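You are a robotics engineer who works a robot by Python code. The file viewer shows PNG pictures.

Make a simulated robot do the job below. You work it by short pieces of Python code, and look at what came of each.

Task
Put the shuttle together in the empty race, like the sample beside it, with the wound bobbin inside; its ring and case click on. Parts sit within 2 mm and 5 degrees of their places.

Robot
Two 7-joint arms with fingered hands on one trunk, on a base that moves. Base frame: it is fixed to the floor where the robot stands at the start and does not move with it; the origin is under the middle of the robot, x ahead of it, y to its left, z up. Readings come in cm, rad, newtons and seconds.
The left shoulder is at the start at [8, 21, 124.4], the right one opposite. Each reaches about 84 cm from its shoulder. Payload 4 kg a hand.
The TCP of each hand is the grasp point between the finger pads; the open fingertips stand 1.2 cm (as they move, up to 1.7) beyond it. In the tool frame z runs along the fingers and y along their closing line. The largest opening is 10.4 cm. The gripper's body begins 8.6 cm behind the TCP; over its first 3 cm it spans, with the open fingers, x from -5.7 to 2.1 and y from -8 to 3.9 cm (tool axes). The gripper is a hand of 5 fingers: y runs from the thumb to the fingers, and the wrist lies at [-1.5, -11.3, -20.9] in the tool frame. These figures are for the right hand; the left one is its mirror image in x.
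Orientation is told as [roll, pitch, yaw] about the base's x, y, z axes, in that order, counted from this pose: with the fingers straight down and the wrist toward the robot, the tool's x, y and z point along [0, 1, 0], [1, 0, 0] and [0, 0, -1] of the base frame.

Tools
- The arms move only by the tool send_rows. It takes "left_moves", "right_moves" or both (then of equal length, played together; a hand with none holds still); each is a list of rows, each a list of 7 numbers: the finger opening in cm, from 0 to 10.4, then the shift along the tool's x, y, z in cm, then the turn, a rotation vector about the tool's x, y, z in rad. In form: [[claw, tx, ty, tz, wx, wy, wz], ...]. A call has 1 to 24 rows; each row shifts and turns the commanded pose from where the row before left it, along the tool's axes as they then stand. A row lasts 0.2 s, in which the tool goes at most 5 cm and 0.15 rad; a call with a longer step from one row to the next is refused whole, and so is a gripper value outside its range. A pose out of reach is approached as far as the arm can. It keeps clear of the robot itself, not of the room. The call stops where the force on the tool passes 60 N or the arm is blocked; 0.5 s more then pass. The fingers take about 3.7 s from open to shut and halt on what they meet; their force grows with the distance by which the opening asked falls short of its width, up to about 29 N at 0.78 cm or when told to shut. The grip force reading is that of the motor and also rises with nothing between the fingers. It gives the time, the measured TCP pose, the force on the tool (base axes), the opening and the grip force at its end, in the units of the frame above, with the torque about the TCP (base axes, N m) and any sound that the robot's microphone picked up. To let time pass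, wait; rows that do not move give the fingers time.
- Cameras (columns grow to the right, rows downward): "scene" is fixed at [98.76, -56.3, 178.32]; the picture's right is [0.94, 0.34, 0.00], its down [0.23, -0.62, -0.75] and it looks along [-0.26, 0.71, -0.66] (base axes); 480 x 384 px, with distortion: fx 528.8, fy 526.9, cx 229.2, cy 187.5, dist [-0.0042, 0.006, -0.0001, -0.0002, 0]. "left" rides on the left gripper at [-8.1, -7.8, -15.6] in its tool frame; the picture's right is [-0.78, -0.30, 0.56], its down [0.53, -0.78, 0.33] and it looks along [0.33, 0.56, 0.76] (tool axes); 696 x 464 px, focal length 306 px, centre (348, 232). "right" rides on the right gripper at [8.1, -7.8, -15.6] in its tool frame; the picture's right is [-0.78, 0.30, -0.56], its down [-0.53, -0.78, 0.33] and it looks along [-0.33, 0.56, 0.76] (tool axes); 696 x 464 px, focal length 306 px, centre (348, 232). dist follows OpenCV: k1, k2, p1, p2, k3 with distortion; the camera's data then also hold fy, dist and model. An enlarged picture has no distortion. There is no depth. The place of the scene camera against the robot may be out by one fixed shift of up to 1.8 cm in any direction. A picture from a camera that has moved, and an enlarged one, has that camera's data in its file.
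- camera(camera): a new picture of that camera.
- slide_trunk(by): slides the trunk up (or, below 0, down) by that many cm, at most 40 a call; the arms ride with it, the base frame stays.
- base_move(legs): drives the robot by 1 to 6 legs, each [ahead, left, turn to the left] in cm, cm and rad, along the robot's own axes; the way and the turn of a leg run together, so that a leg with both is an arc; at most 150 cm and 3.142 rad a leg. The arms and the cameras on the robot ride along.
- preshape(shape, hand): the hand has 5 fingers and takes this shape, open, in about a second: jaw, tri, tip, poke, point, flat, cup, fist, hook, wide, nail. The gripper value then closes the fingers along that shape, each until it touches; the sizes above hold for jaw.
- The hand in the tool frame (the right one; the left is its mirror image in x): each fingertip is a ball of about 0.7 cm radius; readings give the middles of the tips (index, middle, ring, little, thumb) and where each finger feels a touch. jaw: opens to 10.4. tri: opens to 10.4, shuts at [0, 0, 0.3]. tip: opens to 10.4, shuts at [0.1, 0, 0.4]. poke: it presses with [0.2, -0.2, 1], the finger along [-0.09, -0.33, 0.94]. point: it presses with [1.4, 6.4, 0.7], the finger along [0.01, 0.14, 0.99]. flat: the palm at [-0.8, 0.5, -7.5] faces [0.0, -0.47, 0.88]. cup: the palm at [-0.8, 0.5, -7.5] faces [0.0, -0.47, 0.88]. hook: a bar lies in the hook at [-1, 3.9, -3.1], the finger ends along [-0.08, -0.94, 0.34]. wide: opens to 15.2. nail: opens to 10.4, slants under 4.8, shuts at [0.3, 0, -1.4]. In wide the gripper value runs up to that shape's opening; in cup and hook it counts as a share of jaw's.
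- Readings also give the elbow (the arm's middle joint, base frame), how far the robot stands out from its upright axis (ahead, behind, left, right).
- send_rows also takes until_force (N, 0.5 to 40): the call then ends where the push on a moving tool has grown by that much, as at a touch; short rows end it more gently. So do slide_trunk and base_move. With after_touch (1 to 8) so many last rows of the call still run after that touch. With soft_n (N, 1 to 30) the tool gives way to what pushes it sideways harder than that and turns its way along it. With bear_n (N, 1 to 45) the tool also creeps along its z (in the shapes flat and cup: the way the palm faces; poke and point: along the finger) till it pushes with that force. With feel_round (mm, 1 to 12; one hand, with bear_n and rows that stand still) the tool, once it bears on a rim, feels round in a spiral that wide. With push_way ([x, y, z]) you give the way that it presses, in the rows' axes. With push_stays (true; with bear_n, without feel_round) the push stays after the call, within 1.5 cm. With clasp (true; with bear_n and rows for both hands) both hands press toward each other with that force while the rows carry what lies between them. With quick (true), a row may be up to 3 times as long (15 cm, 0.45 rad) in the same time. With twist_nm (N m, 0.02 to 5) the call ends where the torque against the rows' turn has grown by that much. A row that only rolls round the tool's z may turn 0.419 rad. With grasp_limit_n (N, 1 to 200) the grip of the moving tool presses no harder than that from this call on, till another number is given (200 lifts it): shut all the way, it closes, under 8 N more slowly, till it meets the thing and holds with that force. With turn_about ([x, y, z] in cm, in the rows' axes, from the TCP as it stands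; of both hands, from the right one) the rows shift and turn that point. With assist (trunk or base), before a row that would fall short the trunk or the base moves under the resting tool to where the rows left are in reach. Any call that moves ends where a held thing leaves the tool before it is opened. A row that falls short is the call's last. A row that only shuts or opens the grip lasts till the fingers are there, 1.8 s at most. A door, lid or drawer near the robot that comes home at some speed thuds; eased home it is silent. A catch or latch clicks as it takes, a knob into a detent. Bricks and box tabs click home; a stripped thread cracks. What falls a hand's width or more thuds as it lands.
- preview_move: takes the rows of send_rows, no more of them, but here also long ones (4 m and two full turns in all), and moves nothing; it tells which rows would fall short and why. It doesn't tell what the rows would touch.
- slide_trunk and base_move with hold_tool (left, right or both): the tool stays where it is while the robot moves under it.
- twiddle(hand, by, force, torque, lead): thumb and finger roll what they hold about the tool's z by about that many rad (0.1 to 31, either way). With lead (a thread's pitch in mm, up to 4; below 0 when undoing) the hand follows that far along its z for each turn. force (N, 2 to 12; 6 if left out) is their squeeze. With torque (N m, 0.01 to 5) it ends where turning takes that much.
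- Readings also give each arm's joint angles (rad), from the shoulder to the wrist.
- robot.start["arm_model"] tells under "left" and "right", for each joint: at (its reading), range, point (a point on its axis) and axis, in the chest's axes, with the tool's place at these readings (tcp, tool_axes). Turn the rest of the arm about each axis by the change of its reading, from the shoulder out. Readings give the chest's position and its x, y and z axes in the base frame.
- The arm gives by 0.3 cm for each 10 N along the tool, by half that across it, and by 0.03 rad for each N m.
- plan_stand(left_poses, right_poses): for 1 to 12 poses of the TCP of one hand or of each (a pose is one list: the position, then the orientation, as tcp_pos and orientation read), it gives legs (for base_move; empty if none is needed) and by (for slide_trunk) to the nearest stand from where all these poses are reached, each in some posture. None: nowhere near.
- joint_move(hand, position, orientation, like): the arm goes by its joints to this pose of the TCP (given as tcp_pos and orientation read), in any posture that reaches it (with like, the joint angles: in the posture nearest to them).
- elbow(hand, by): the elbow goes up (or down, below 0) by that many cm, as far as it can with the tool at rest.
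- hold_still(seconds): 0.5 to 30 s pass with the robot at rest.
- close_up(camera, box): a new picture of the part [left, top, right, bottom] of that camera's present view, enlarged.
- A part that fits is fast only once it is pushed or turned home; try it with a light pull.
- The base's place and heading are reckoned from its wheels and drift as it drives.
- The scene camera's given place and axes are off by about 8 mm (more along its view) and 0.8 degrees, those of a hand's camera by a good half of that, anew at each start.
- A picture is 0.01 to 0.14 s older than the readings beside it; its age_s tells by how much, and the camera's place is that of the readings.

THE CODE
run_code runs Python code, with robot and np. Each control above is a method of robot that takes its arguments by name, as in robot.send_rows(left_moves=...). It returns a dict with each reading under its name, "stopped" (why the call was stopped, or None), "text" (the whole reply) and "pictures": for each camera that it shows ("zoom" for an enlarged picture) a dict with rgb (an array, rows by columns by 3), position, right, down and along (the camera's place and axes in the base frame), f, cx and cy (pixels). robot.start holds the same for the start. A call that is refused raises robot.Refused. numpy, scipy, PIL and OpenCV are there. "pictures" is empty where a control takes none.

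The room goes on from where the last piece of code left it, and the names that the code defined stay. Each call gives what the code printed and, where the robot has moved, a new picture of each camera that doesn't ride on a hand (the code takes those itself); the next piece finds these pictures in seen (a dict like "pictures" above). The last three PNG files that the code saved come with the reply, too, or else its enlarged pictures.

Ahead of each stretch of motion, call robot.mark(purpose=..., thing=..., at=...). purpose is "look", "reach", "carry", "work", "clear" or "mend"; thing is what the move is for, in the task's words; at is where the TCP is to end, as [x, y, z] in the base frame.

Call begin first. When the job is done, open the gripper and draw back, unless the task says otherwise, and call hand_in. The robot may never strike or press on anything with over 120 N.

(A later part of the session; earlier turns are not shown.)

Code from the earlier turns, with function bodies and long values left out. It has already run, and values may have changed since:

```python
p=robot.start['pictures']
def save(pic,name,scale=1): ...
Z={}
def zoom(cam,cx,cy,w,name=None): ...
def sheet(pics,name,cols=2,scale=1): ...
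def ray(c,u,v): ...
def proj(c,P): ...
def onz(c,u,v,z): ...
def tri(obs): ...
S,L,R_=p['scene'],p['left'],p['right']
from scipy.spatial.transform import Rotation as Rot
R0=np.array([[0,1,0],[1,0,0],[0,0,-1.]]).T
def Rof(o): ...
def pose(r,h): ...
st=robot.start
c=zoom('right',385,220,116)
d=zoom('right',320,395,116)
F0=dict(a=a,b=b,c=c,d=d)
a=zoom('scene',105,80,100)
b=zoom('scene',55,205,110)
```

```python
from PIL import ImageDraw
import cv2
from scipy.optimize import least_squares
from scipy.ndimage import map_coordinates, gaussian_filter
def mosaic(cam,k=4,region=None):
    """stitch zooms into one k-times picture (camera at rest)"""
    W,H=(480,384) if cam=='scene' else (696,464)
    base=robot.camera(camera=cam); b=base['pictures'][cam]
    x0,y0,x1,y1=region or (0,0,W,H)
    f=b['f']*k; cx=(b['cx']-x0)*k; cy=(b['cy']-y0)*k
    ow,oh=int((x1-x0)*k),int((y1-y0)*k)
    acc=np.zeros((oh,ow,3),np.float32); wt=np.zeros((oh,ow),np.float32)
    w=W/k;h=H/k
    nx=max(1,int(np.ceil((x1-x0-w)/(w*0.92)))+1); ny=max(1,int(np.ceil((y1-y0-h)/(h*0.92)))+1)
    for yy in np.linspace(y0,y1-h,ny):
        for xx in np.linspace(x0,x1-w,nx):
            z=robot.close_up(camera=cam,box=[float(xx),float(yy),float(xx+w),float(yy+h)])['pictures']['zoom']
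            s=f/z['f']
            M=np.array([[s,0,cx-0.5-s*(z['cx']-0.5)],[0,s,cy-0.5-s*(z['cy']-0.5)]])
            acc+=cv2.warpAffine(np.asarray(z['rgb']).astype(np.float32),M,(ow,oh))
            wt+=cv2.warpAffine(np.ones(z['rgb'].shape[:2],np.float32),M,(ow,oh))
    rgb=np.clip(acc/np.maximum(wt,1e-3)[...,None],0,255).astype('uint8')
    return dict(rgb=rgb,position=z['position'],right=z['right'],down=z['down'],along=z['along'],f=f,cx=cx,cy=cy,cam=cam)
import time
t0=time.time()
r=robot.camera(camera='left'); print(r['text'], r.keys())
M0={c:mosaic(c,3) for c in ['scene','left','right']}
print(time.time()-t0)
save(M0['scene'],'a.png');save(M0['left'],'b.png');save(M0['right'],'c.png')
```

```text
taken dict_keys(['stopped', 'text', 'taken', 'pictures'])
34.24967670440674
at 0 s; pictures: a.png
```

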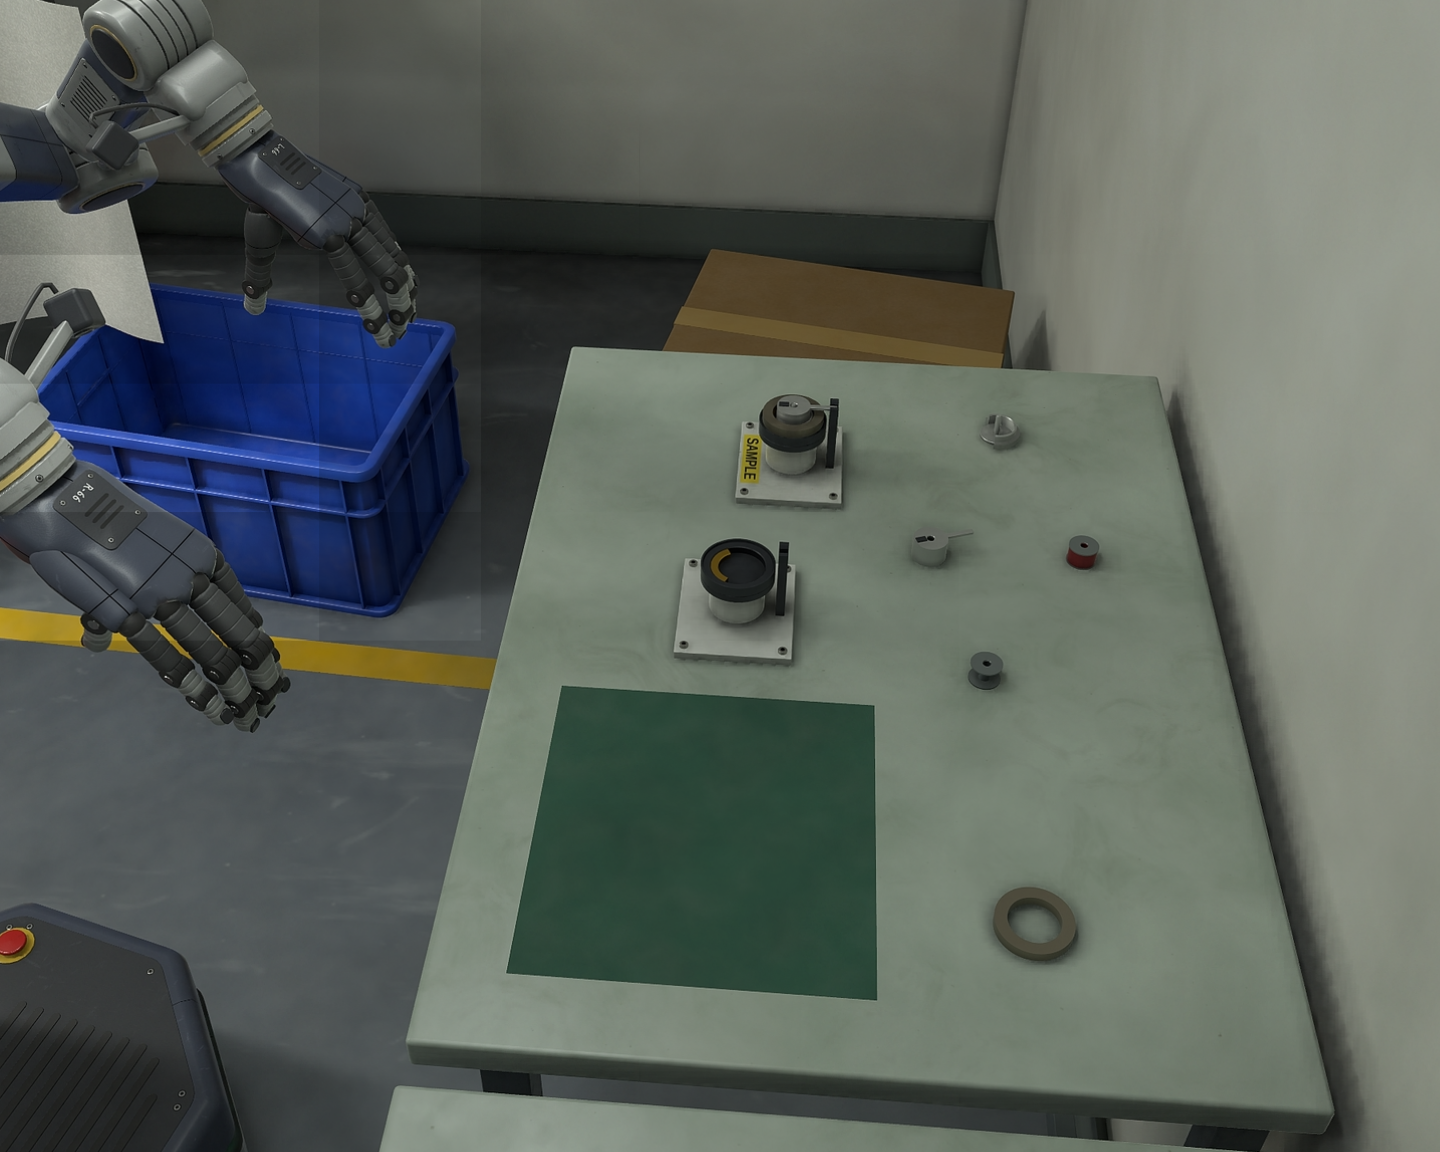

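View /workdir/runs/start0/b.png

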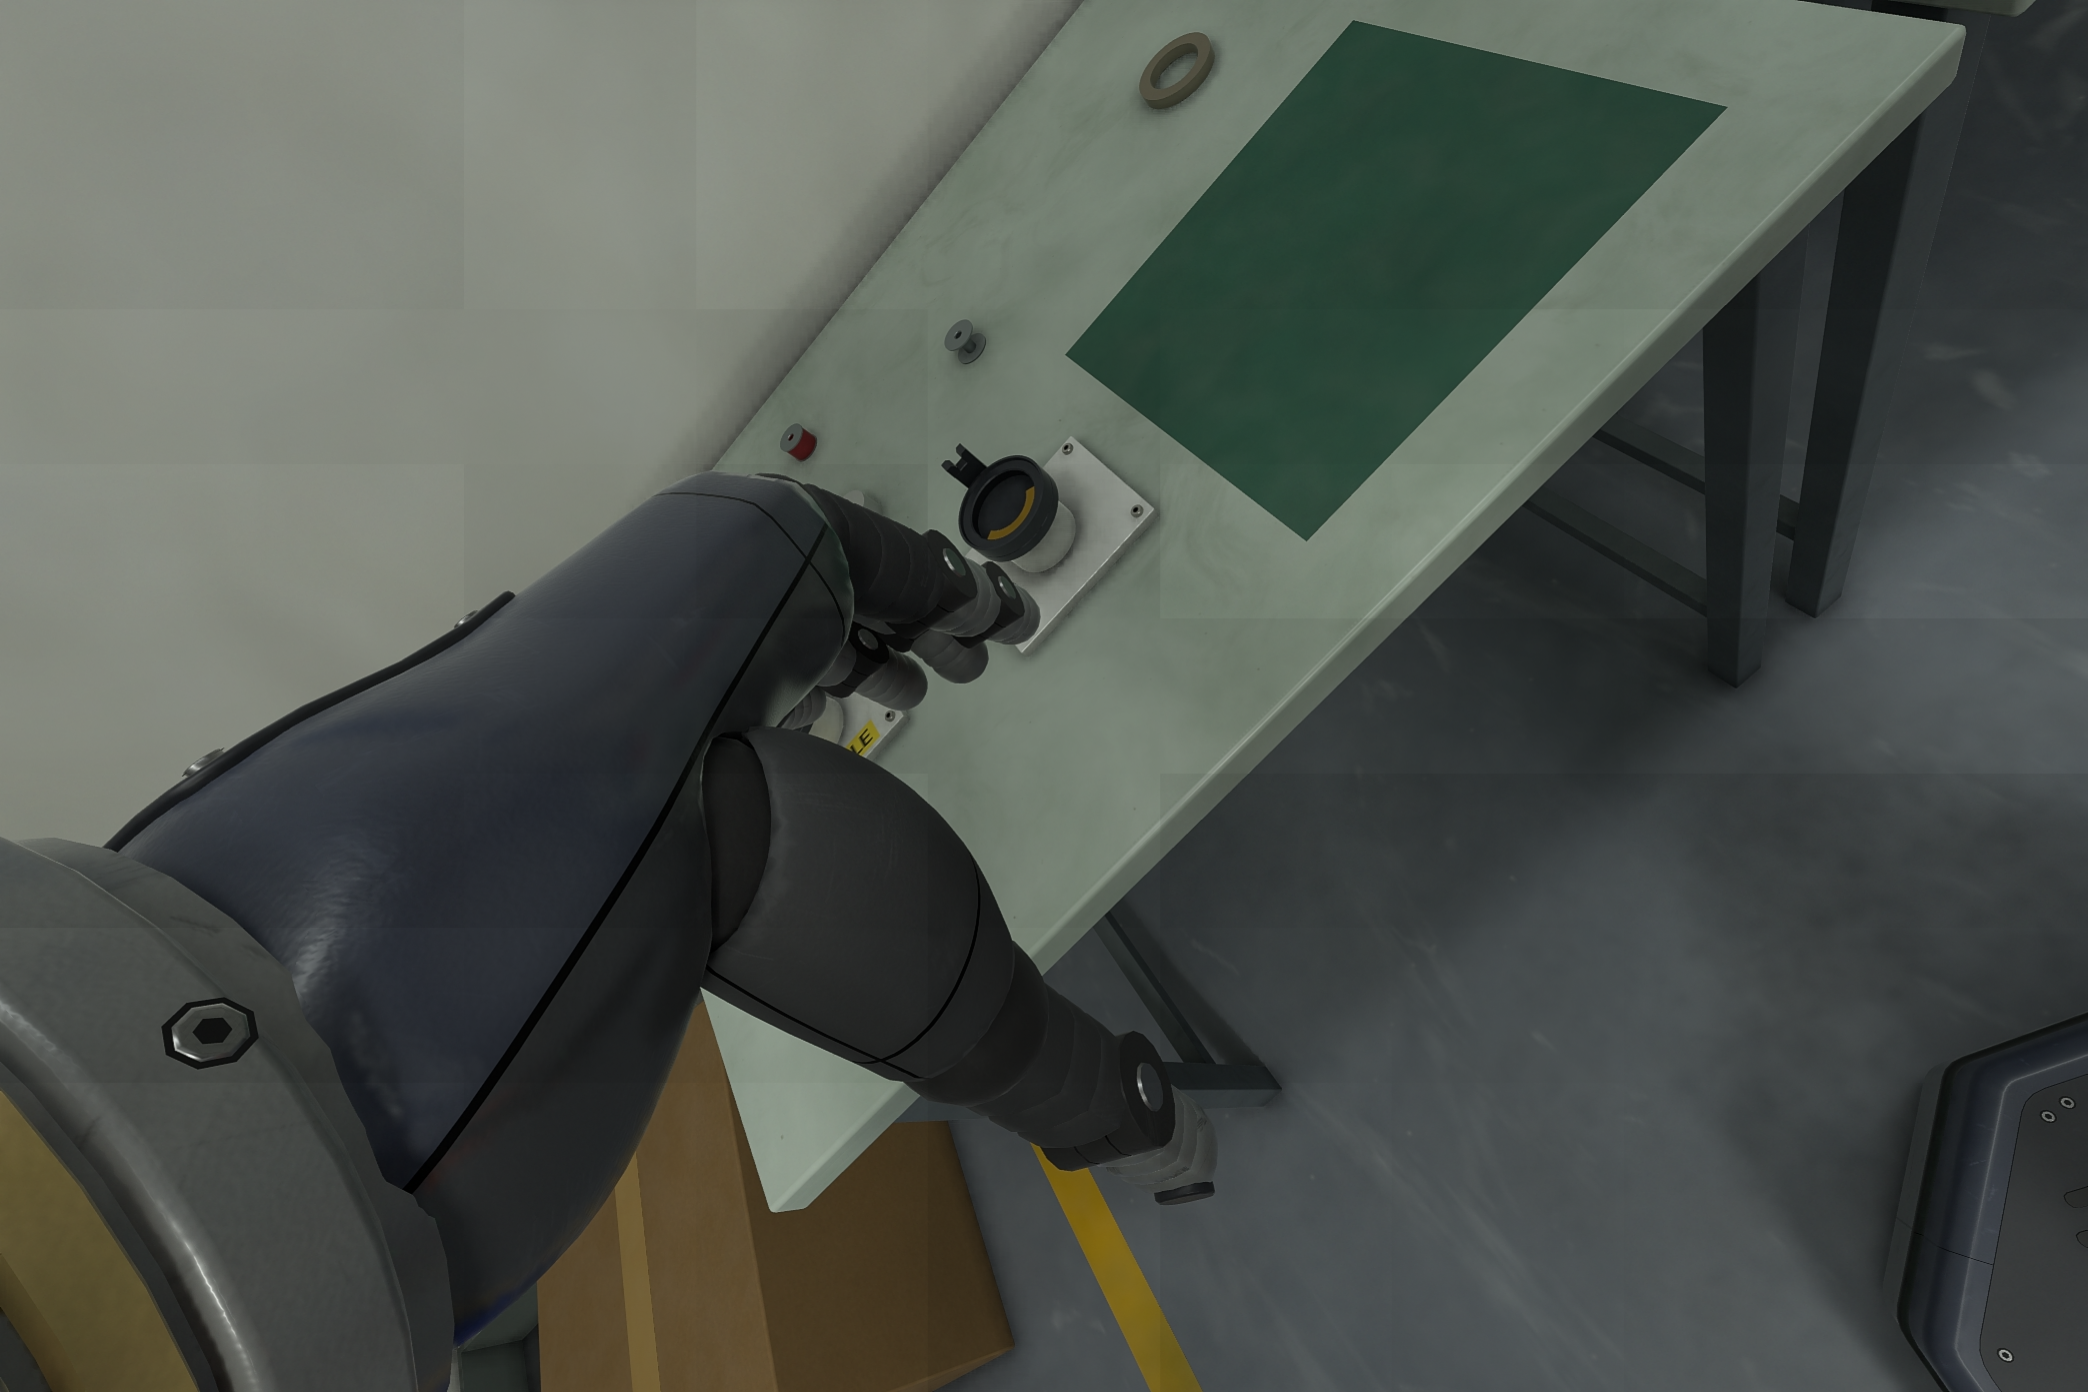

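View /workdir/runs/start0/c.png

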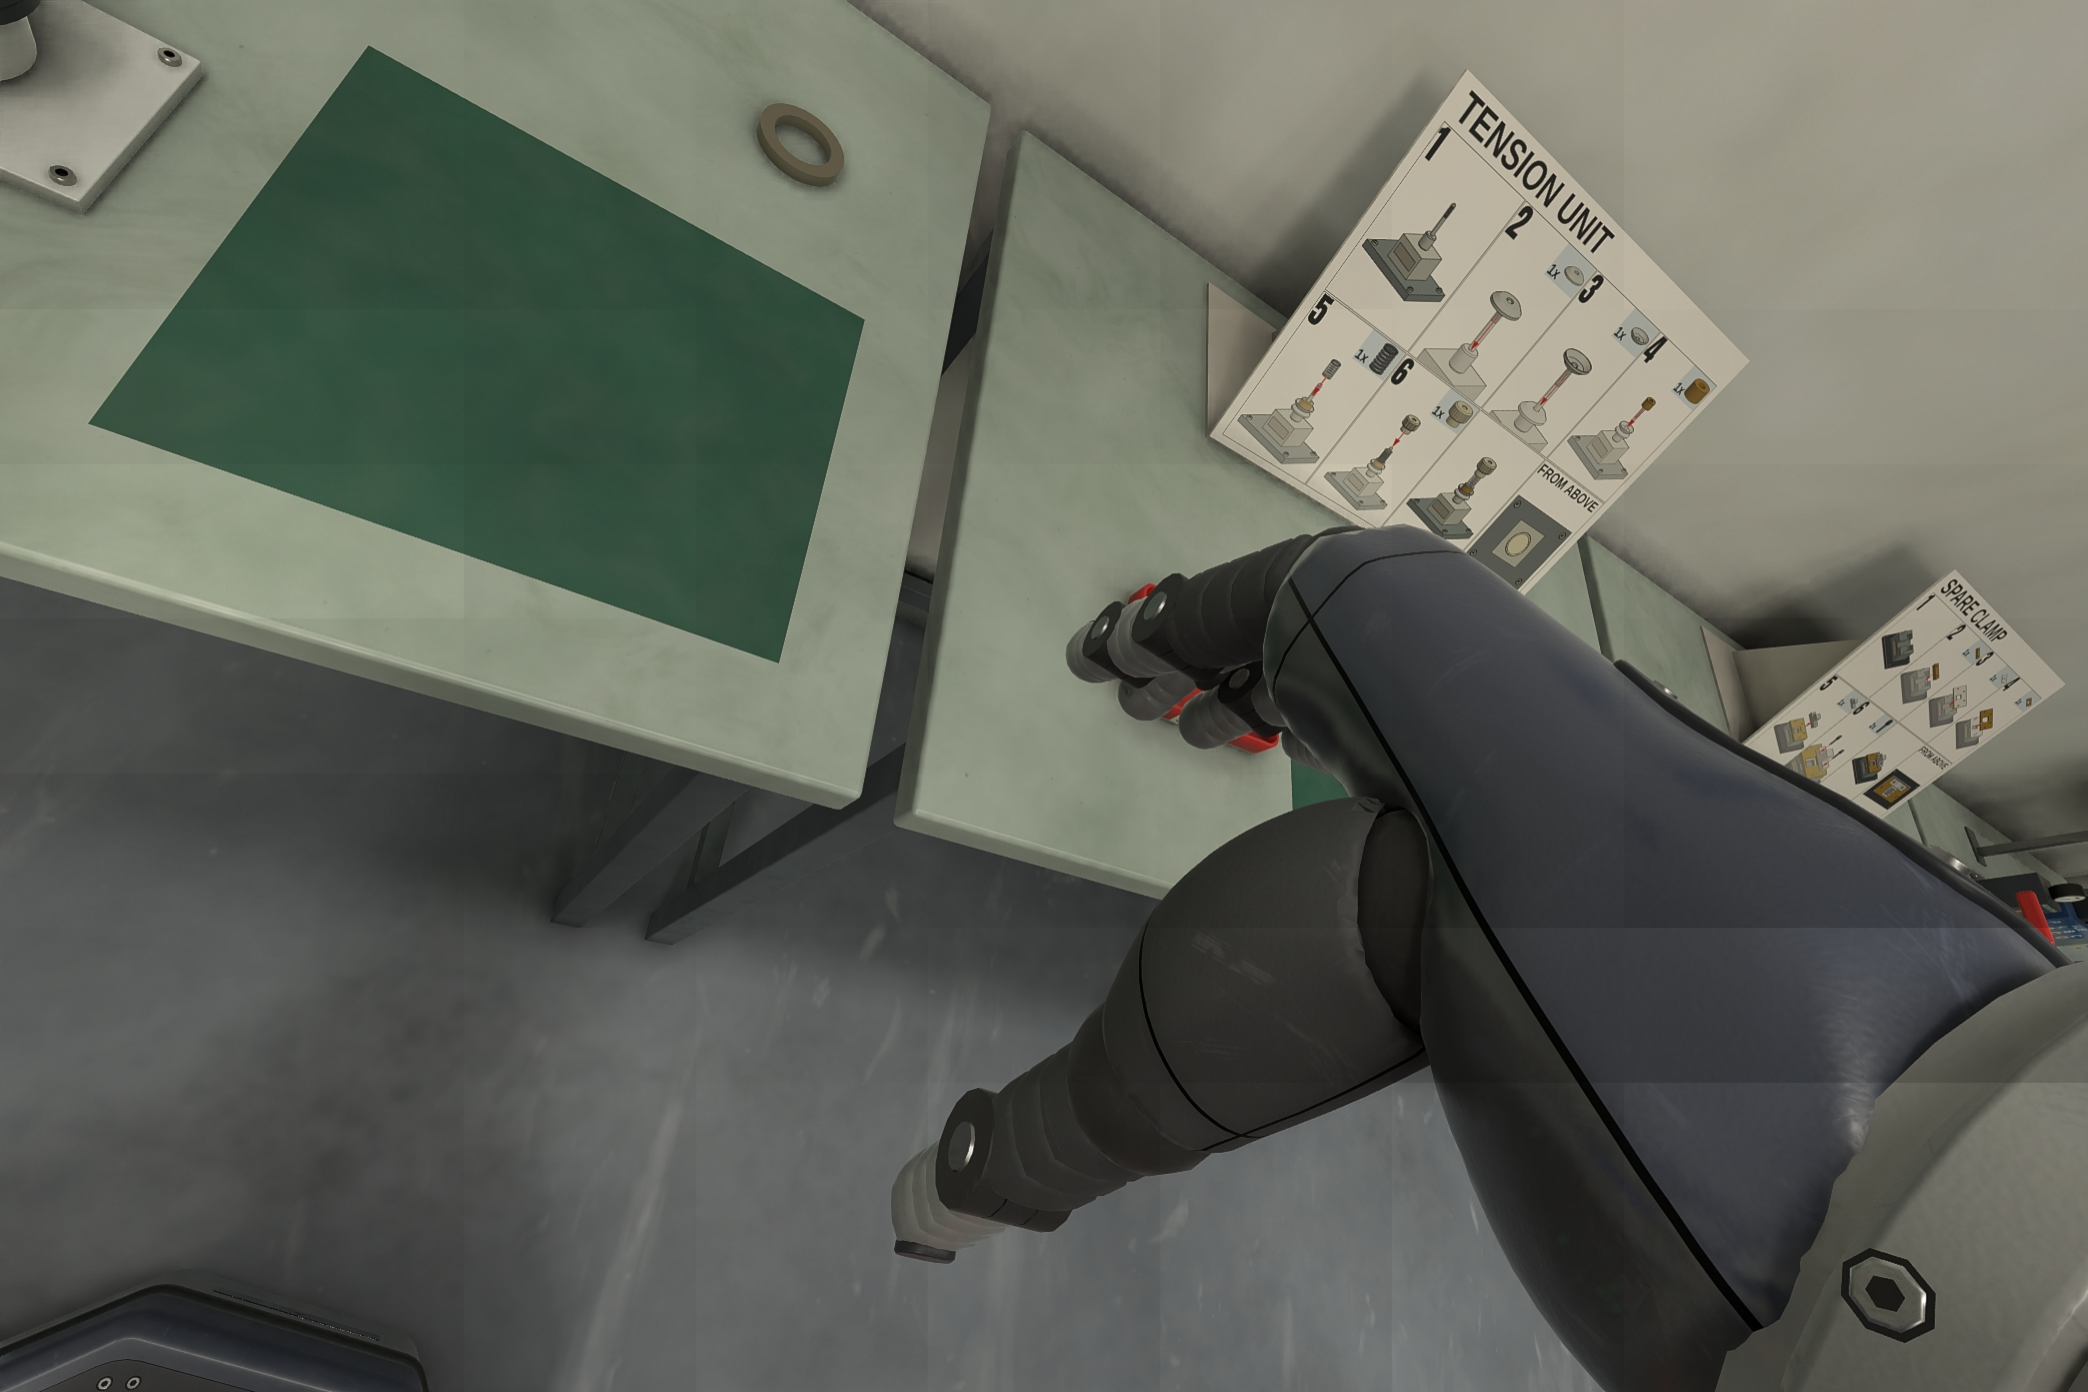

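```python
lib=r'''
import numpy as np, cv2
from PIL import Image, ImageDraw
from scipy.optimize import least_squares
from scipy.ndimage import map_coordinates, gaussian_filter
from scipy.spatial.transform import Rotation as Rot
def rv(v): return cv2.Rodrigues(np.asarray(v,float).reshape(3,1))[0]
def camR(c):
    M=np.stack([c['right'],c['down'],c['along']],1).astype(float)
    U,_,Vt=np.linalg.svd(M); return U@Vt
def Rz(a): return np.array([[np.cos(a),-np.sin(a),0],[np.sin(a),np.cos(a),0],[0,0,1.]])
def pj(pic,T,X):
    t,R=T; Q=(np.asarray(X,float)-t)@R
    return np.stack([pic['cx']+pic['f']*Q[...,0]/Q[...,2],pic['cy']+pic['f']*Q[...,1]/Q[...,2]],-1)
def back(pic,T,u,v,z):
    t,R=T; d=R@np.array([(u-pic['cx'])/pic['f'],(v-pic['cy'])/pic['f'],1.]); return t+d*(z-t[2])/d[2]
'''
exec(lib)
pts={'m1':dict(scene=(562,686),left=(1306.5,541),right=(88.5,423.5)),
'm2':dict(scene=(874.5,705.5),left=(1065,354.5),right=(368.5,45.5)),
'm3':dict(scene=(877.5,999.5),left=(1353,20),right=(864.5,320)),
'm4':dict(scene=(506.5,972.5),left=(1728,107),right=(779,663)),
's1':dict(scene=(683.5,644),left=(1136,510),right=(61.5,173)),
's2':dict(scene=(782.5,649.5),left=(1066.5,447.5),right=(169,54)),
'ring':dict(scene=(1036,921),left=(1175,66.5),right=(801.5,140.5)),
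'wound':dict(scene=(1083.5,545),left=(791,437.5)),
'empty':dict(scene=(986.5,663),left=(958.5,334.5)),
's3':dict(scene=(744.3,490.3),left=(889,715.5))}
tipsobs={'left':[(F0['a'],1,(411,283)),(F0['a'],2,(291,337))],'right':[(F0['c'],1,(329,762-464)),(F0['c'],2,(447,820-464))]}
def T0(c,e):
    R=camR(M0[c]); return np.array(M0[c]['position'])+R@e[:3], R@rv(e[3:])
names=list(pts)
def res(x):
    E=dict(scene=x[:6],left=x[6:12],right=x[12:18]); X=x[18:].reshape(-1,3); out=[]
    for n,Xi in zip(names,X):
        for c,uv in pts[n].items(): out+=list((pj(M0[c],T0(c,E[c]),Xi)-uv)/0.7)
    out+=list(E['scene']/[1.2,1.2,1.5,.012,.012,.012])
    for c in ['left','right']:
        out+=list(E[c]/[.3,.3,.5,.006,.006,.006])
        t,Rm=pose(st,c)
        for pic,i,uv in tipsobs[c]: out+=list((pj(pic,T0(c,E[c]),t+Rm@st[c+'_fingertips'][i])-uv)/12)
    t,Rm=pose(st,'left'); out+=list((pj(M0['scene'],T0('scene',E['scene']),t+Rm@st['left_fingertips'][4])-(255,304))/2)
    t,Rm=pose(st,'right'); out+=list((pj(M0['scene'],T0('scene',E['scene']),t+Rm@st['right_fingertips'][4])-(97,638))/2.5)
    out+=list((X[1:4,2]-X[0,2])/0.01)+[(X[4,2]-X[5,2])/.01,(X[4,2]-X[9,2])/.01,(X[7,2]-X[8,2])/.01]
    return np.array(out)
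x0=np.r_[np.zeros(18),np.concatenate([tri([(M0[c],*uv) for c,uv in pts[n].items()])[0] for n in names])]
s=least_squares(res,x0); x=s.x; print(s.cost,x[:18].reshape(3,6)); print(s.fun)
X0=dict(zip(names,x[18:].reshape(-1,3))); print(X0)
E0=dict(scene=x[:6],left=x[6:12],right=x[12:18]); TS=T0('scene',E0['scene']); zt=X0['m1'][2]
for n,(u,v,dz) in dict(c1=(572,347,0),c2=(1158,377,0),c3=(1335,1115,0),c4=(407,1042,0),hook=(998,432,.25),case=(930.5,538.5,2.2),race=(738,563,6),samp=(794,404.5,7.6)).items(): print(n,back(M0['scene'],TS,u,v,zt+dz))
TL=T0('left',E0['left'])
for uv in [(1736,687),(1282,1088),(1950,1065),(1845,1310)]: print(back(M0['left'],TL,*uv,0),back(M0['left'],TL,*uv,20))
for uv in [(400,615),(468,475)]: print('crate',back(M0['scene'],TS,*uv,0))
```

```text
8.689731762039452 [[ 0.926 -0.007  0.436 -0.006  0.007 -0.   ]
 [-0.148  0.494  0.219 -0.009 -0.003  0.   ]
 [ 0.    -0.209  0.19   0.003  0.001  0.001]]
[-0.1   -0.424 -0.128  0.269  0.247  0.054  0.048 -0.043  0.644 -0.314 -0.207 -0.358  0.022  0.58   0.504 -0.114 -0.721 -0.565 -0.261  0.276 -0.066 -0.179
 -0.279 -0.147  0.192 -0.461  0.125 -0.173 -0.035  0.109  0.395  0.28   0.046 -0.098 -0.231  0.196 -0.138 -0.529 -0.874  0.672  1.154  0.664  0.019 -0.098
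  0.071 -0.021  0.014  0.012  0.013  0.021 -0.383  0.326 -0.425 -0.156  0.772 -0.006  0.291 -0.481  0.552 -0.037 -0.493  1.647  0.438 -1.513 -0.425  0.022
 -0.203  0.559  0.261  0.763  0.    -0.697  0.38   0.551  0.136  0.103 -0.113 -0.421  0.698  0.064  0.121  0.487  0.554 -0.399 -0.061  0.063 -0.004 -0.066
  0.032 -0.005]
{'m1': array([58.948, 27.799, 81.943]), 'm2': array([84.136, 34.54 , 81.942]), 'm3': array([91.441,  7.445, 81.944]), 'm4': array([66.248,  0.682, 81.943]), 's1': array([67.179, 34.998, 82.975]), 's2': array([75.333, 37.188, 82.975]), 'ring': array([100.599,  17.206,  82.714]), 'wound': array([97.19 , 58.629, 83.726]), 'empty': array([91.989, 40.762, 83.726]), 's3': array([65.567, 56.395, 82.974])}
c1 [40.231 74.475 81.943]
c2 [100.172  90.459  81.943]
c3 [121.874   9.23   81.943]
c4 [62.196 -6.614 81.943]
hook [86.303 74.86  82.193]
case [84.008 54.263 84.143]
race [69.915 41.051 87.943]
samp [68.333 62.497 89.543]
[64.773 -0.092  0.   ] [59.105  4.144 20.   ]
[45.89  70.076  0.   ] [43.244 63.08  20.   ]
[24.49   8.035  0.   ] [25.27 10.97 20.  ]
[ 9.661 27.957  0.   ] [12.814 27.703 20.   ]
crate [ -6.59  104.632   0.   ]
crate [-12.036 141.423   0.   ]
at 0 s; pictures: none, as the robot has not moved
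```

```python
th=np.radians(15); U=np.array([np.cos(th),np.sin(th),0]); V=np.array([-np.sin(th),np.cos(th),0]); O=np.array([69.85,40.9,0])
lp=[[86.3,74.8,84.4,0,0,0.35],[97.2,58.6,83.5,0,0,0.1],[84,54.2,84,0,0,-0.9],[69.9,41,89.5,0,0,0.26],[69.9,41,89.5,0,0,-1.25]]
rp=[[100.6,17.2,83.2,0,0,0.4],[69.9,41,89,0,0,1.3]]
r=robot.plan_stand(left_poses=lp,right_poses=rp); print(r['text'])
for Uu in [-50,-45,-40]:
    B=O+Uu*U-2*V
    print(Uu,B,[pj(M0['scene'],TS,B+a*U+[0,0,82])/3 for a in (0,10,20)])
    for h,ps,sg in [('l',lp,1),('r',rp,-1)]:
        sh=B+7.9*U+sg*21*V+[0,0,124.4]
        print(h,[round(float(np.linalg.norm(np.array(q[:3])+Rof(q[3:])@[1.5*sg,-11.3,-20.9]-sh)),1) for q in ps])
```

```text
legs: [[45.0, 30.0, 0.0]]
by: 0.0
-50 [22.071 26.027  0.   ] [array([ 56.895, 198.72 ]), array([ 93.803, 200.956]), array([131.019, 203.21 ])]
l [59.4, 65.6, 59.4, 38.1, 45.9]
r [59.3, 42.3]
-45 [26.901 27.321  0.   ] [array([ 75.311, 199.835]), array([112.373, 202.08 ]), array([149.743, 204.344])]
l [54.8, 60.9, 54.7, 34.2, 41.2]
r [54.8, 37.9]
-40 [31.731 28.615  0.   ] [array([ 93.803, 200.956]), array([131.019, 203.21 ]), array([168.545, 205.483])]
l [50.2, 56.2, 50.1, 30.6, 36.6]
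r [50.3, 33.7]
at 0 s; pictures: scene
```

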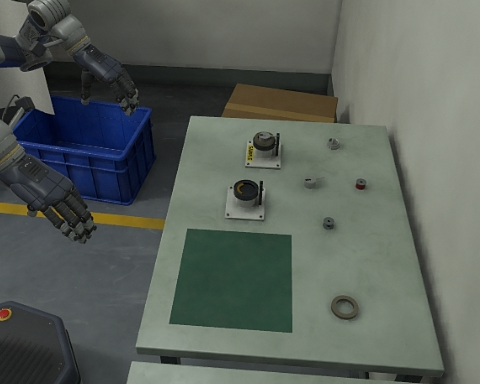

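```python
B=O-40*U-2*V
d=B[:2]-np.array(st['robot x, y, heading'][:2]); a=th-0.002
Vm=np.array([[np.sin(a)/a,-(1-np.cos(a))/a],[(1-np.cos(a))/a,np.sin(a)/a]])
leg=np.linalg.solve(Vm,d); print(leg)
robot.mark(purpose='reach',thing='shuttle parts on the table',at=[float(v) for v in B+37.1*U+34.3*V+[0,0,109.6]])
r=robot.base_move(legs=[[float(leg[0]),float(leg[1]),float(a)]]); print(r['text']); last=r; r1=r
P1={c:robot.camera(camera=c)['pictures'][c] for c in ['left','right']}
save(P1['left'],'a.png');save(P1['right'],'b.png')
```

```text
[35.156 24.63 ]
time: 3.1
left_tcp_pos: [58.61, 71.74, 109.43]
left_orientation: [-0.003, 0.004, 0.262]
left_wrist_force: [0.3, 0.0, 0.9]
left_wrist_torque: [0.0, -0.01, -0.01]
left_finger_gap: 10.38
left_grasp_force: 0.1
left_shape: jaw
left_fingertips: [[-0.62, 5.84, 0.33], [1.08, 5.82, 0.35], [2.75, 5.97, 0.1], [4.31, 5.7, -1.91], [0.0, -5.9, 0.17]]
left_joint angles: [-1.571, -1.161, 2.142, 2.201, 1.241, -1.67, 0.377]
left_elbow: [24.87, 77.13, 111.49]
right_tcp_pos: [79.83, 39.01, 110.98]
right_orientation: [-0.001, 0.004, 0.261]
right_wrist_force: [-0.7, -1.0, -0.8]
right_wrist_torque: [-0.03, -0.01, -0.02]
right_finger_gap: 10.37
right_grasp_force: 0.0
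right_shape: jaw
right_fingertips: [[0.53, 5.85, 0.31], [-1.09, 5.94, 0.39], [-2.84, 5.93, -0.07], [-4.33, 5.68, -1.93], [-0.01, -5.88, 0.22]]
right_joint angles: [-0.848, 0.969, 0.445, 1.778, -0.688, -1.932, -0.033]
right_elbow: [54.28, 32.44, 105.72]
trunk travel left (down, up): [-61.9, 22.1]
robot x, y, heading: [31.06, 29.33, 0.26]
stands out: [57.0, 27.0, 55.4, 29.9]
chest position: [31.44, 29.46, 124.35]
chest axes: [[0.9658, 0.2593, -0.0025], [-0.2593, 0.9658, -0.002], [0.0019, 0.0026, 1.0]]
at 3 s; pictures: scene, a.png, b.png
```

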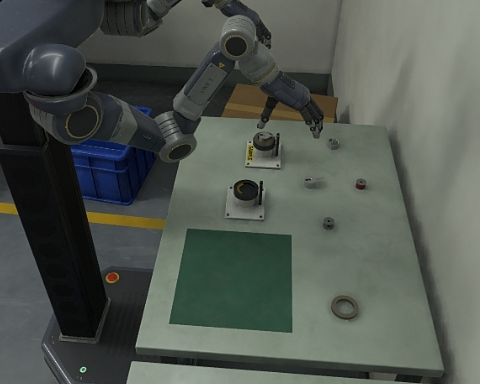

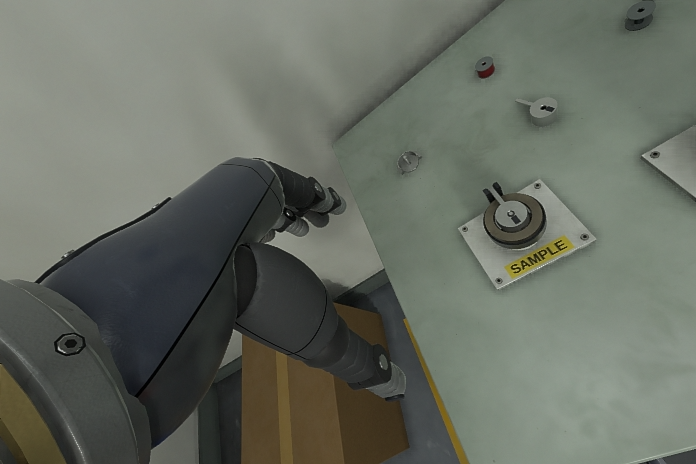

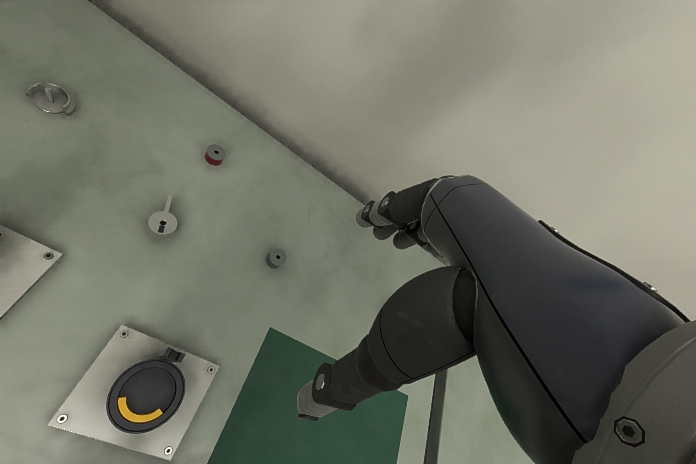

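```python
def zm(cam,u,v,w=116):
    W,H=(480,384) if cam=='scene' else (696,464); h=w*H/W
    u=float(np.clip(u,w/2,W-w/2)); v=float(np.clip(v,h/2,H-h/2))
    return zoom(cam,u,v,w)
V1={}
V1['L']=dict(samp=zm('left',515,216,116),sampw=zm('left',527,235,180),hook=zm('left',410,162,58),case=zm('left',538,110,70),wound=zm('left',485,67,58),empty=zm('left',641,16,58),racew=zm('left',660,160,80))
V1['R']=dict(race=zm('right',146,392,140),racew=zm('right',135,392,210),hook=zm('right',50,98,70),case=zm('right',163,216,80),wound=zm('right',215,155,58),empty=zm('right',276,259,58),sampw=zm('right',40,260,80),m2=zm('right',271,328,80),m3=zm('right',408,396,80))
sheet([V1['L']['samp'],V1['R']['race'],V1['L']['hook'],V1['R']['hook']],'a.png')
sheet([V1['L']['case'],V1['R']['case'],V1['L']['wound'],V1['R']['wound']],'b.png')
```

```text
at 3 s; pictures: a.png, b.png
```

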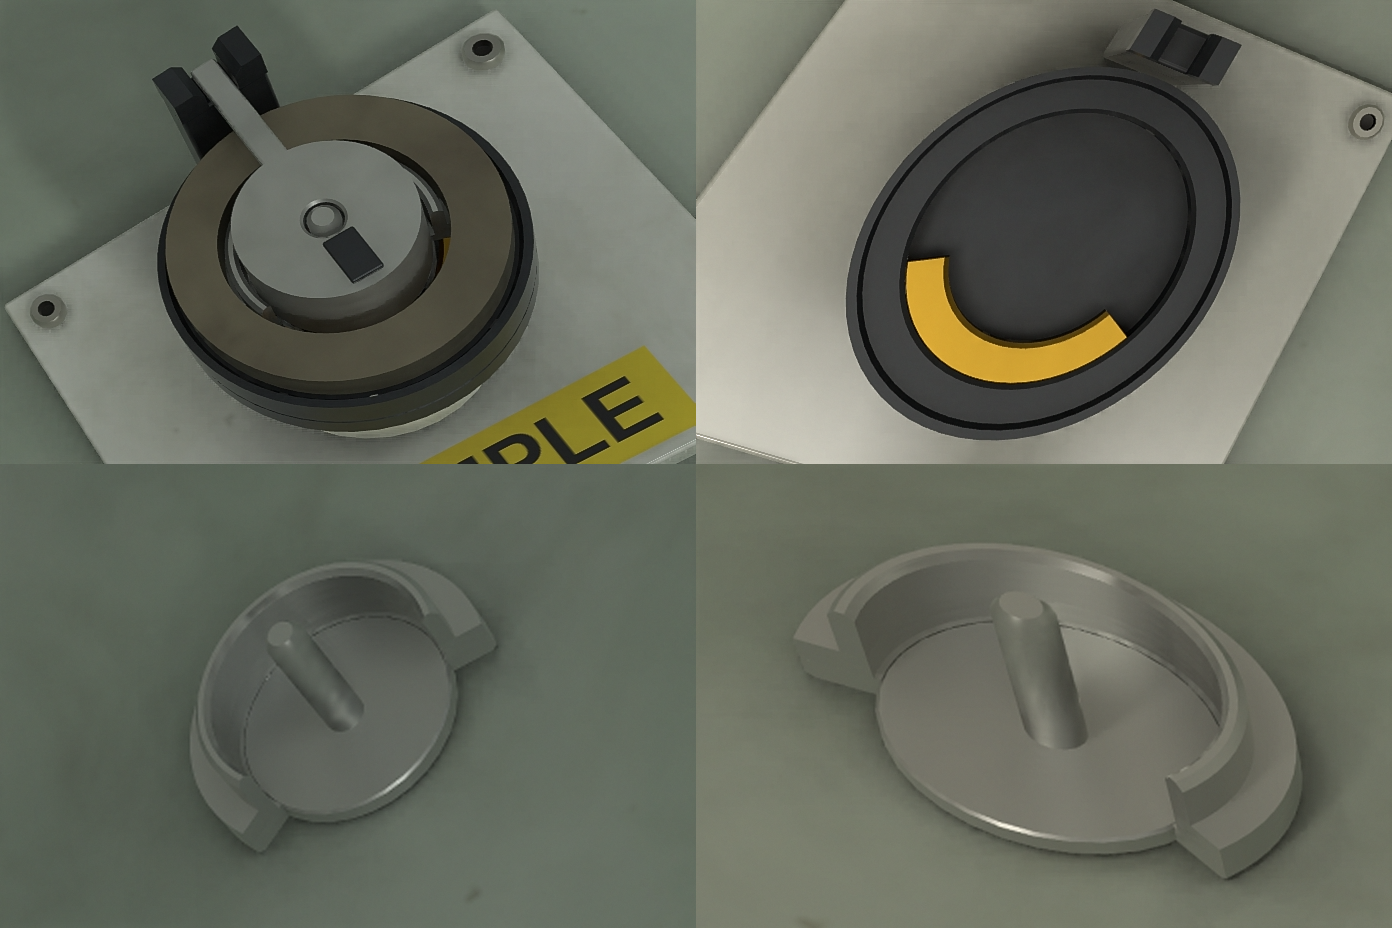

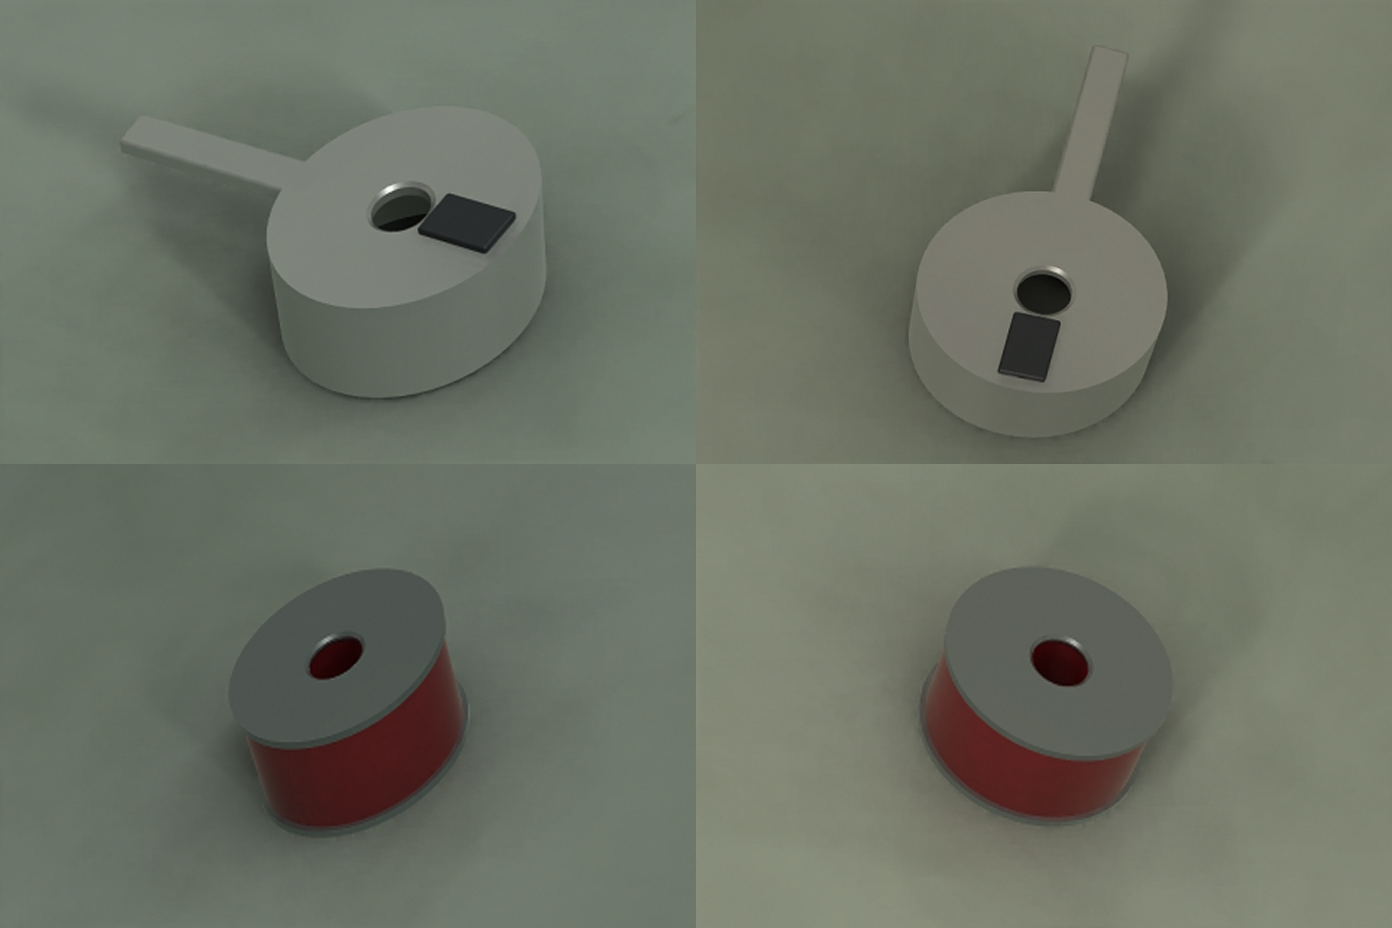

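```python
for h in ['left','right']:
    t,Rm=pose(r1,h); c=P1[h]
    print(h,Rm.T@(c['position']-t),Rm.T@c['right'],Rm.T@c['down'],Rm.T@c['along'])
print([ (v['position'],v['along']) for v in V1['L'].values()][:3])
def darkblob(pic,u,v,rad):
    g=np.asarray(pic['rgb']).astype(float).mean(2); H,W=g.shape
    yy,xx=np.mgrid[:H,:W]; m=(xx+.5-u)**2+(yy+.5-v)**2<rad**2
    lo=np.percentile(g[m],0.5); hi=np.percentile(g[m],60); t=lo+0.3*(hi-lo)
    n,lab,stt,cen=cv2.connectedComponentsWithStats(((g<t)&m).astype('uint8'))
    i=1+np.argmax(stt[1:,4]); return cen[i]+0.5
def conv(src,dst,u,v): return ((u-src['cx'])/src['f']*dst['f']+dst['cx'],(v-src['cy'])/src['f']*dst['f']+dst['cy'])
obs=[]  # (point, view, pic, uv)
vn=dict(scene='S',left='L0',right='R0')
for n in pts:
    for c,uv in pts[n].items(): obs.append((n,vn[c],M0[c],uv))
for n,uv in dict(s4=(833,495),s5=(749.5,425),s6=(692.5,562.5)).items(): obs.append((n,'S',M0['scene'],darkblob(M0['scene'],*uv,6)))
for n,uv in dict(s1=(168.5,451),s2=(210.5,369),s6=(63,418),s7=(124.5,333.5)).items(): pic=V1['R']['racew']; obs.append((n,'R1',pic,darkblob(pic,*conv(P1['right'],pic,*uv),16)))
pic=V1['R']['sampw']; obs.append(('s4','R1',pic,darkblob(pic,*conv(P1['right'],pic,48,255),40)))
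for n,uv in dict(s3=(585.5,238.5),s4=(537.5,184.5),s5=(499,280.5),s8=(464.5,229)).items(): pic=V1['L']['sampw']; obs.append((n,'L1',pic,darkblob(pic,*conv(P1['left'],pic,*uv),14)))
pic=V1['L']['racew']; obs.append(('s7','L1',pic,darkblob(pic,*conv(P1['left'],pic,655,154),40)))
obs+=[('wound','L1',V1['L']['wound'],(335,655-464)),('wound','R1',V1['R']['wound'],(1061-696,661-464)),('case','L1',V1['L']['case'],(402,206)),('case','R1',V1['R']['case'],(1044.5-696,290)),('case','S',Z['case'],(671.5-480,143)),
('stud','L1',V1['L']['hook'],(281,634-464)),('stud','R1',V1['R']['hook'],(1020-696,605-464)),('stud','S',Z['hook'],(235.5,109.5)),
('m2','R1',P1['right'],(271,327)),('m3','R1',P1['right'],(408,395.5)),
('horn','L1',V1['L']['case'],(131,129)),('horn','R1',V1['R']['case'],(1111-696,49)),('horn','S',Z['case'],(856-480,110)),
('fl_l','L1',V1['L']['hook'],(248,838-464)),('fl_l','R1',V1['R']['hook'],(793-696,638-464)),
('fl_r','L1',V1['L']['hook'],(484,622-464)),('fl_r','R1',V1['R']['hook'],(1222-696,848-464)),('fl_r','S',Z['hook'],(208,257)),
('sc','L1',V1['L']['samp'],(324,218)),('sc','S',Z['samp'],(222.5,98.5)),
('post1','R1',V1['R']['race'],(1156-696,9)),('post1','S',Z['race'],(419,57.5)),
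('dr_l','R1',V1['R']['race'],(908-696,262)),('dr_l','S',Z['race'],(175,83.5)),
('dr_r','R1',V1['R']['race'],(1127-696,337)),('dr_r','S',Z['race'],(163,214))]
VW={'S':dict(cam='scene',pic=M0['scene'],frame=0),'L0':dict(cam='left',pic=M0['left'],frame=0),'R0':dict(cam='right',pic=M0['right'],frame=0),'L1':dict(cam='left',pic=P1['left'],frame=1),'R1':dict(cam='right',pic=P1['right'],frame=1)}
P={}; PR={}
def addp(n,v,sig=None,mean=None):
    P[n]=np.array(v,float).reshape(-1).copy()
    PR[n]=(P[n].copy() if mean is None else np.broadcast_to(np.array(mean,float),P[n].shape).copy(),np.broadcast_to(np.array(100. if sig is None else sig,float),P[n].shape).copy())
addp('E_scene',E0['scene'],[1.2,1.2,1.5,.012,.012,.012],0)
for c in ['left','right']: addp('E_'+c,E0[c],[.3,.3,.5,.006,.006,.006],0)
addp('F0',[0,0,0],[1,1,.01])
VN=[.05,.05,.05,.0015,.0015,.0015]
for v in VW:
    if v!='S': addp('N_'+v,np.zeros(6),VN)
def fr0(P,t,R):
    F=P['F0']; Q=Rz(F[2]); return Q@t+[F[0],F[1],0],Q@R
def VT(P,v):
    w=VW[v]
    if 'R' not in w: w['R']=camR(w['pic']); w['t']=np.array(w['pic']['position'],float)
    R=w['R'];t=w['t']
    if 'N_'+v in P: n=P['N_'+v]; t=t+n[:3]; R=rv(n[3:])@R
    e=P['E_'+w['cam']]; t=t+R@e[:3]; R=R@rv(e[3:])
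    return fr0(P,t,R) if w['frame']==0 else (t,R)
def solve(terms,free,iters=8,verbose=False):
    """terms: list of (deps, fn(P)->res, robust)"""
    idx={};k=0
    for n in free: idx[n]=slice(k,k+len(P[n]));k+=len(P[n])
    for it in range(iters):
        H=np.zeros((k,k));g=np.zeros(k);cost=0
        for n in free:
            m,s=PR[n];i=np.arange(k)[idx[n]];H[i,i]+=1/s**2;g[i]+=(P[n]-m)/s**2;cost+=(((P[n]-m)/s)**2).sum()
        for deps,fn,rob,wt in terms:
            ds=[d for d in dict.fromkeys(deps) if d in idx]
            if not ds: continue
            r0=fn(P);cols=[];ii=[]
            for d in ds:
                for j in range(len(P[d])):
                    P[d][j]+=1e-5;cols.append((fn(P)-r0)/1e-5);P[d][j]-=1e-5;ii.append(idx[d].start+j)
            J=np.array(cols).T;w=wt*(1/(1+(r0/rob)**2) if rob else np.ones(len(r0)))
            H[np.ix_(ii,ii)]+=J.T@(J*w[:,None]);g[ii]+=J.T@(w*r0);cost+=(w*r0**2).sum()
        dx=-np.linalg.solve(H,g)
        for n in free:P[n]+=dx[idx[n]]
        if verbose:print(it,cost,np.abs(dx).max())
        if np.abs(dx).max()<2e-4:break
    C=np.sqrt(np.diag(np.linalg.inv(H)))
    return {n:C[idx[n]] for n in free},cost
def vdeps(v): return ['E_'+VW[v]['cam'],'N_'+v]+(['F0'] if VW[v]['frame']==0 else [])
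pn=sorted({o[0] for o in obs})
for n in pn: addp('X_'+n,tri([(o[2],*o[3]) for o in obs if o[0]==n])[0])
ptterms=[(vdeps(v)+['X_'+n],(lambda P,n=n,v=v,pic=pic,uv=uv:(pj(pic,VT(P,v),P['X_'+n])-uv)/(0.7 if pic['f']<1700 else 1.5)),3,1) for n,v,pic,uv in obs]
sc=[f's{i}' for i in range(1,9)]
cons=[(['X_m1','X_'+n],(lambda P,n=n:np.array([(P['X_'+n][2]-P['X_m1'][2])/.005])),0,1) for n in ['m2','m3','m4']]+[(['X_s1','X_'+n],(lambda P,n=n:np.array([(P['X_'+n][2]-P['X_s1'][2])/.005])),0,1) for n in sc[1:]]
sd,c=solve(ptterms+cons,list(P),verbose=True)
for n in P: print(n,P[n],sd[n])
print([(o[0],o[1],t[1](P).round(1)) for o,t in zip(obs,ptterms) if np.abs(t[1](P)).max()>1.5])
```

```text
left [ -8.003  -7.767 -15.755] [-0.776 -0.295  0.557] [ 0.534 -0.776  0.334] [0.334 0.557 0.76 ]
right [  8.081  -7.744 -15.687] [-0.775  0.295 -0.558] [-0.535 -0.777  0.332] [-0.335  0.556  0.76 ]
[(array([ 53.23,  62.06, 125.24]), array([ 0.449,  0.464, -0.764])), (array([ 53.23,  62.06, 125.24]), array([ 0.449,  0.464, -0.764])), (array([ 53.23,  62.06, 125.24]), array([ 0.449,  0.464, -0.764]))]
0 41140671.37301736 32.50004399591972
1 164.3013505782296 1.803077026811167
2 28.664128594133786 0.05562095919289457
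3 26.310819226659678 0.01315811153678497
4 26.170653668633 0.0016375583881884205
5 26.161499446004633 0.00017245566534969544
E_scene [ 0.154 -0.326  0.548 -0.008  0.011  0.001] [0.577 0.452 1.016 0.002 0.003 0.003]
E_left [ 0.001  0.165 -0.011 -0.007 -0.003  0.004] [0.236 0.247 0.315 0.003 0.002 0.003]
E_right [ 0.153 -0.059  0.192  0.003  0.001  0.003] [0.241 0.224 0.327 0.003 0.003 0.003]
F0 [0.256 0.252 0.003] [0.324 0.418 0.002]
N_L0 [ 0.001  0.008 -0.008 -0.     0.     0.001] [0.047 0.048 0.046 0.001 0.001 0.001]
N_R0 [ 0.    -0.008  0.026  0.001 -0.001 -0.001] [0.047 0.048 0.046 0.001 0.001 0.001]
N_L1 [-0.003 -0.006  0.006  0.001  0.    -0.001] [0.047 0.048 0.046 0.001 0.001 0.001]
N_R1 [ 0.002  0.005 -0.024 -0.001  0.001  0.001] [0.047 0.048 0.046 0.001 0.001 0.001]
X_case [84.016 54.367 84.504] [0.354 0.244 0.539]
X_dr_l [68.437 42.898 87.964] [0.274 0.249 0.512]
X_dr_r [69.523 38.853 87.967] [0.279 0.267 0.512]
X_empty [91.937 40.741 84.196] [0.413 0.287 0.545]
X_fl_l [84.724 76.054 82.925] [0.376 0.343 0.557]
X_fl_r [86.396 72.011 83.022] [0.383 0.317 0.555]
X_horn [87.337 56.745 84.44 ] [0.377 0.252 0.54 ]
X_m1 [59.068 27.847 82.395] [0.277 0.338 0.556]
X_m2 [84.128 34.559 82.395] [0.359 0.306 0.556]
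X_m3 [91.352  7.627 82.395] [0.436 0.513 0.556]
X_m4 [66.282  0.918 82.395] [0.333 0.559 0.556]
X_post1 [73.771 43.083 90.154] [0.292 0.249 0.494]
X_ring [100.481  17.328  83.166] [0.492 0.445 0.554]
X_s1 [67.26  35.01  83.422] [0.279 0.289 0.547]
X_s2 [75.363 37.189 83.423] [0.307 0.281 0.547]
X_s3 [65.67  56.312 83.422] [0.27  0.236 0.547]
X_s4 [73.772 58.496 83.423] [0.298 0.243 0.547]
X_s5 [62.976 66.366 83.422] [0.272 0.273 0.547]
X_s6 [64.565 45.055 83.422] [0.269 0.243 0.547]
X_s7 [72.67  47.235 83.422] [0.291 0.24  0.547]
X_s8 [71.091 68.542 83.422] [0.294 0.286 0.547]
X_sc [68.377 62.421 89.815] [0.277 0.252 0.498]
X_stud [86.196 74.305 84.907] [0.383 0.331 0.539]
X_wound [97.19  58.534 84.198] [0.456 0.271 0.546]
[]
at 3 s; pictures: none, as the robot has not moved
```

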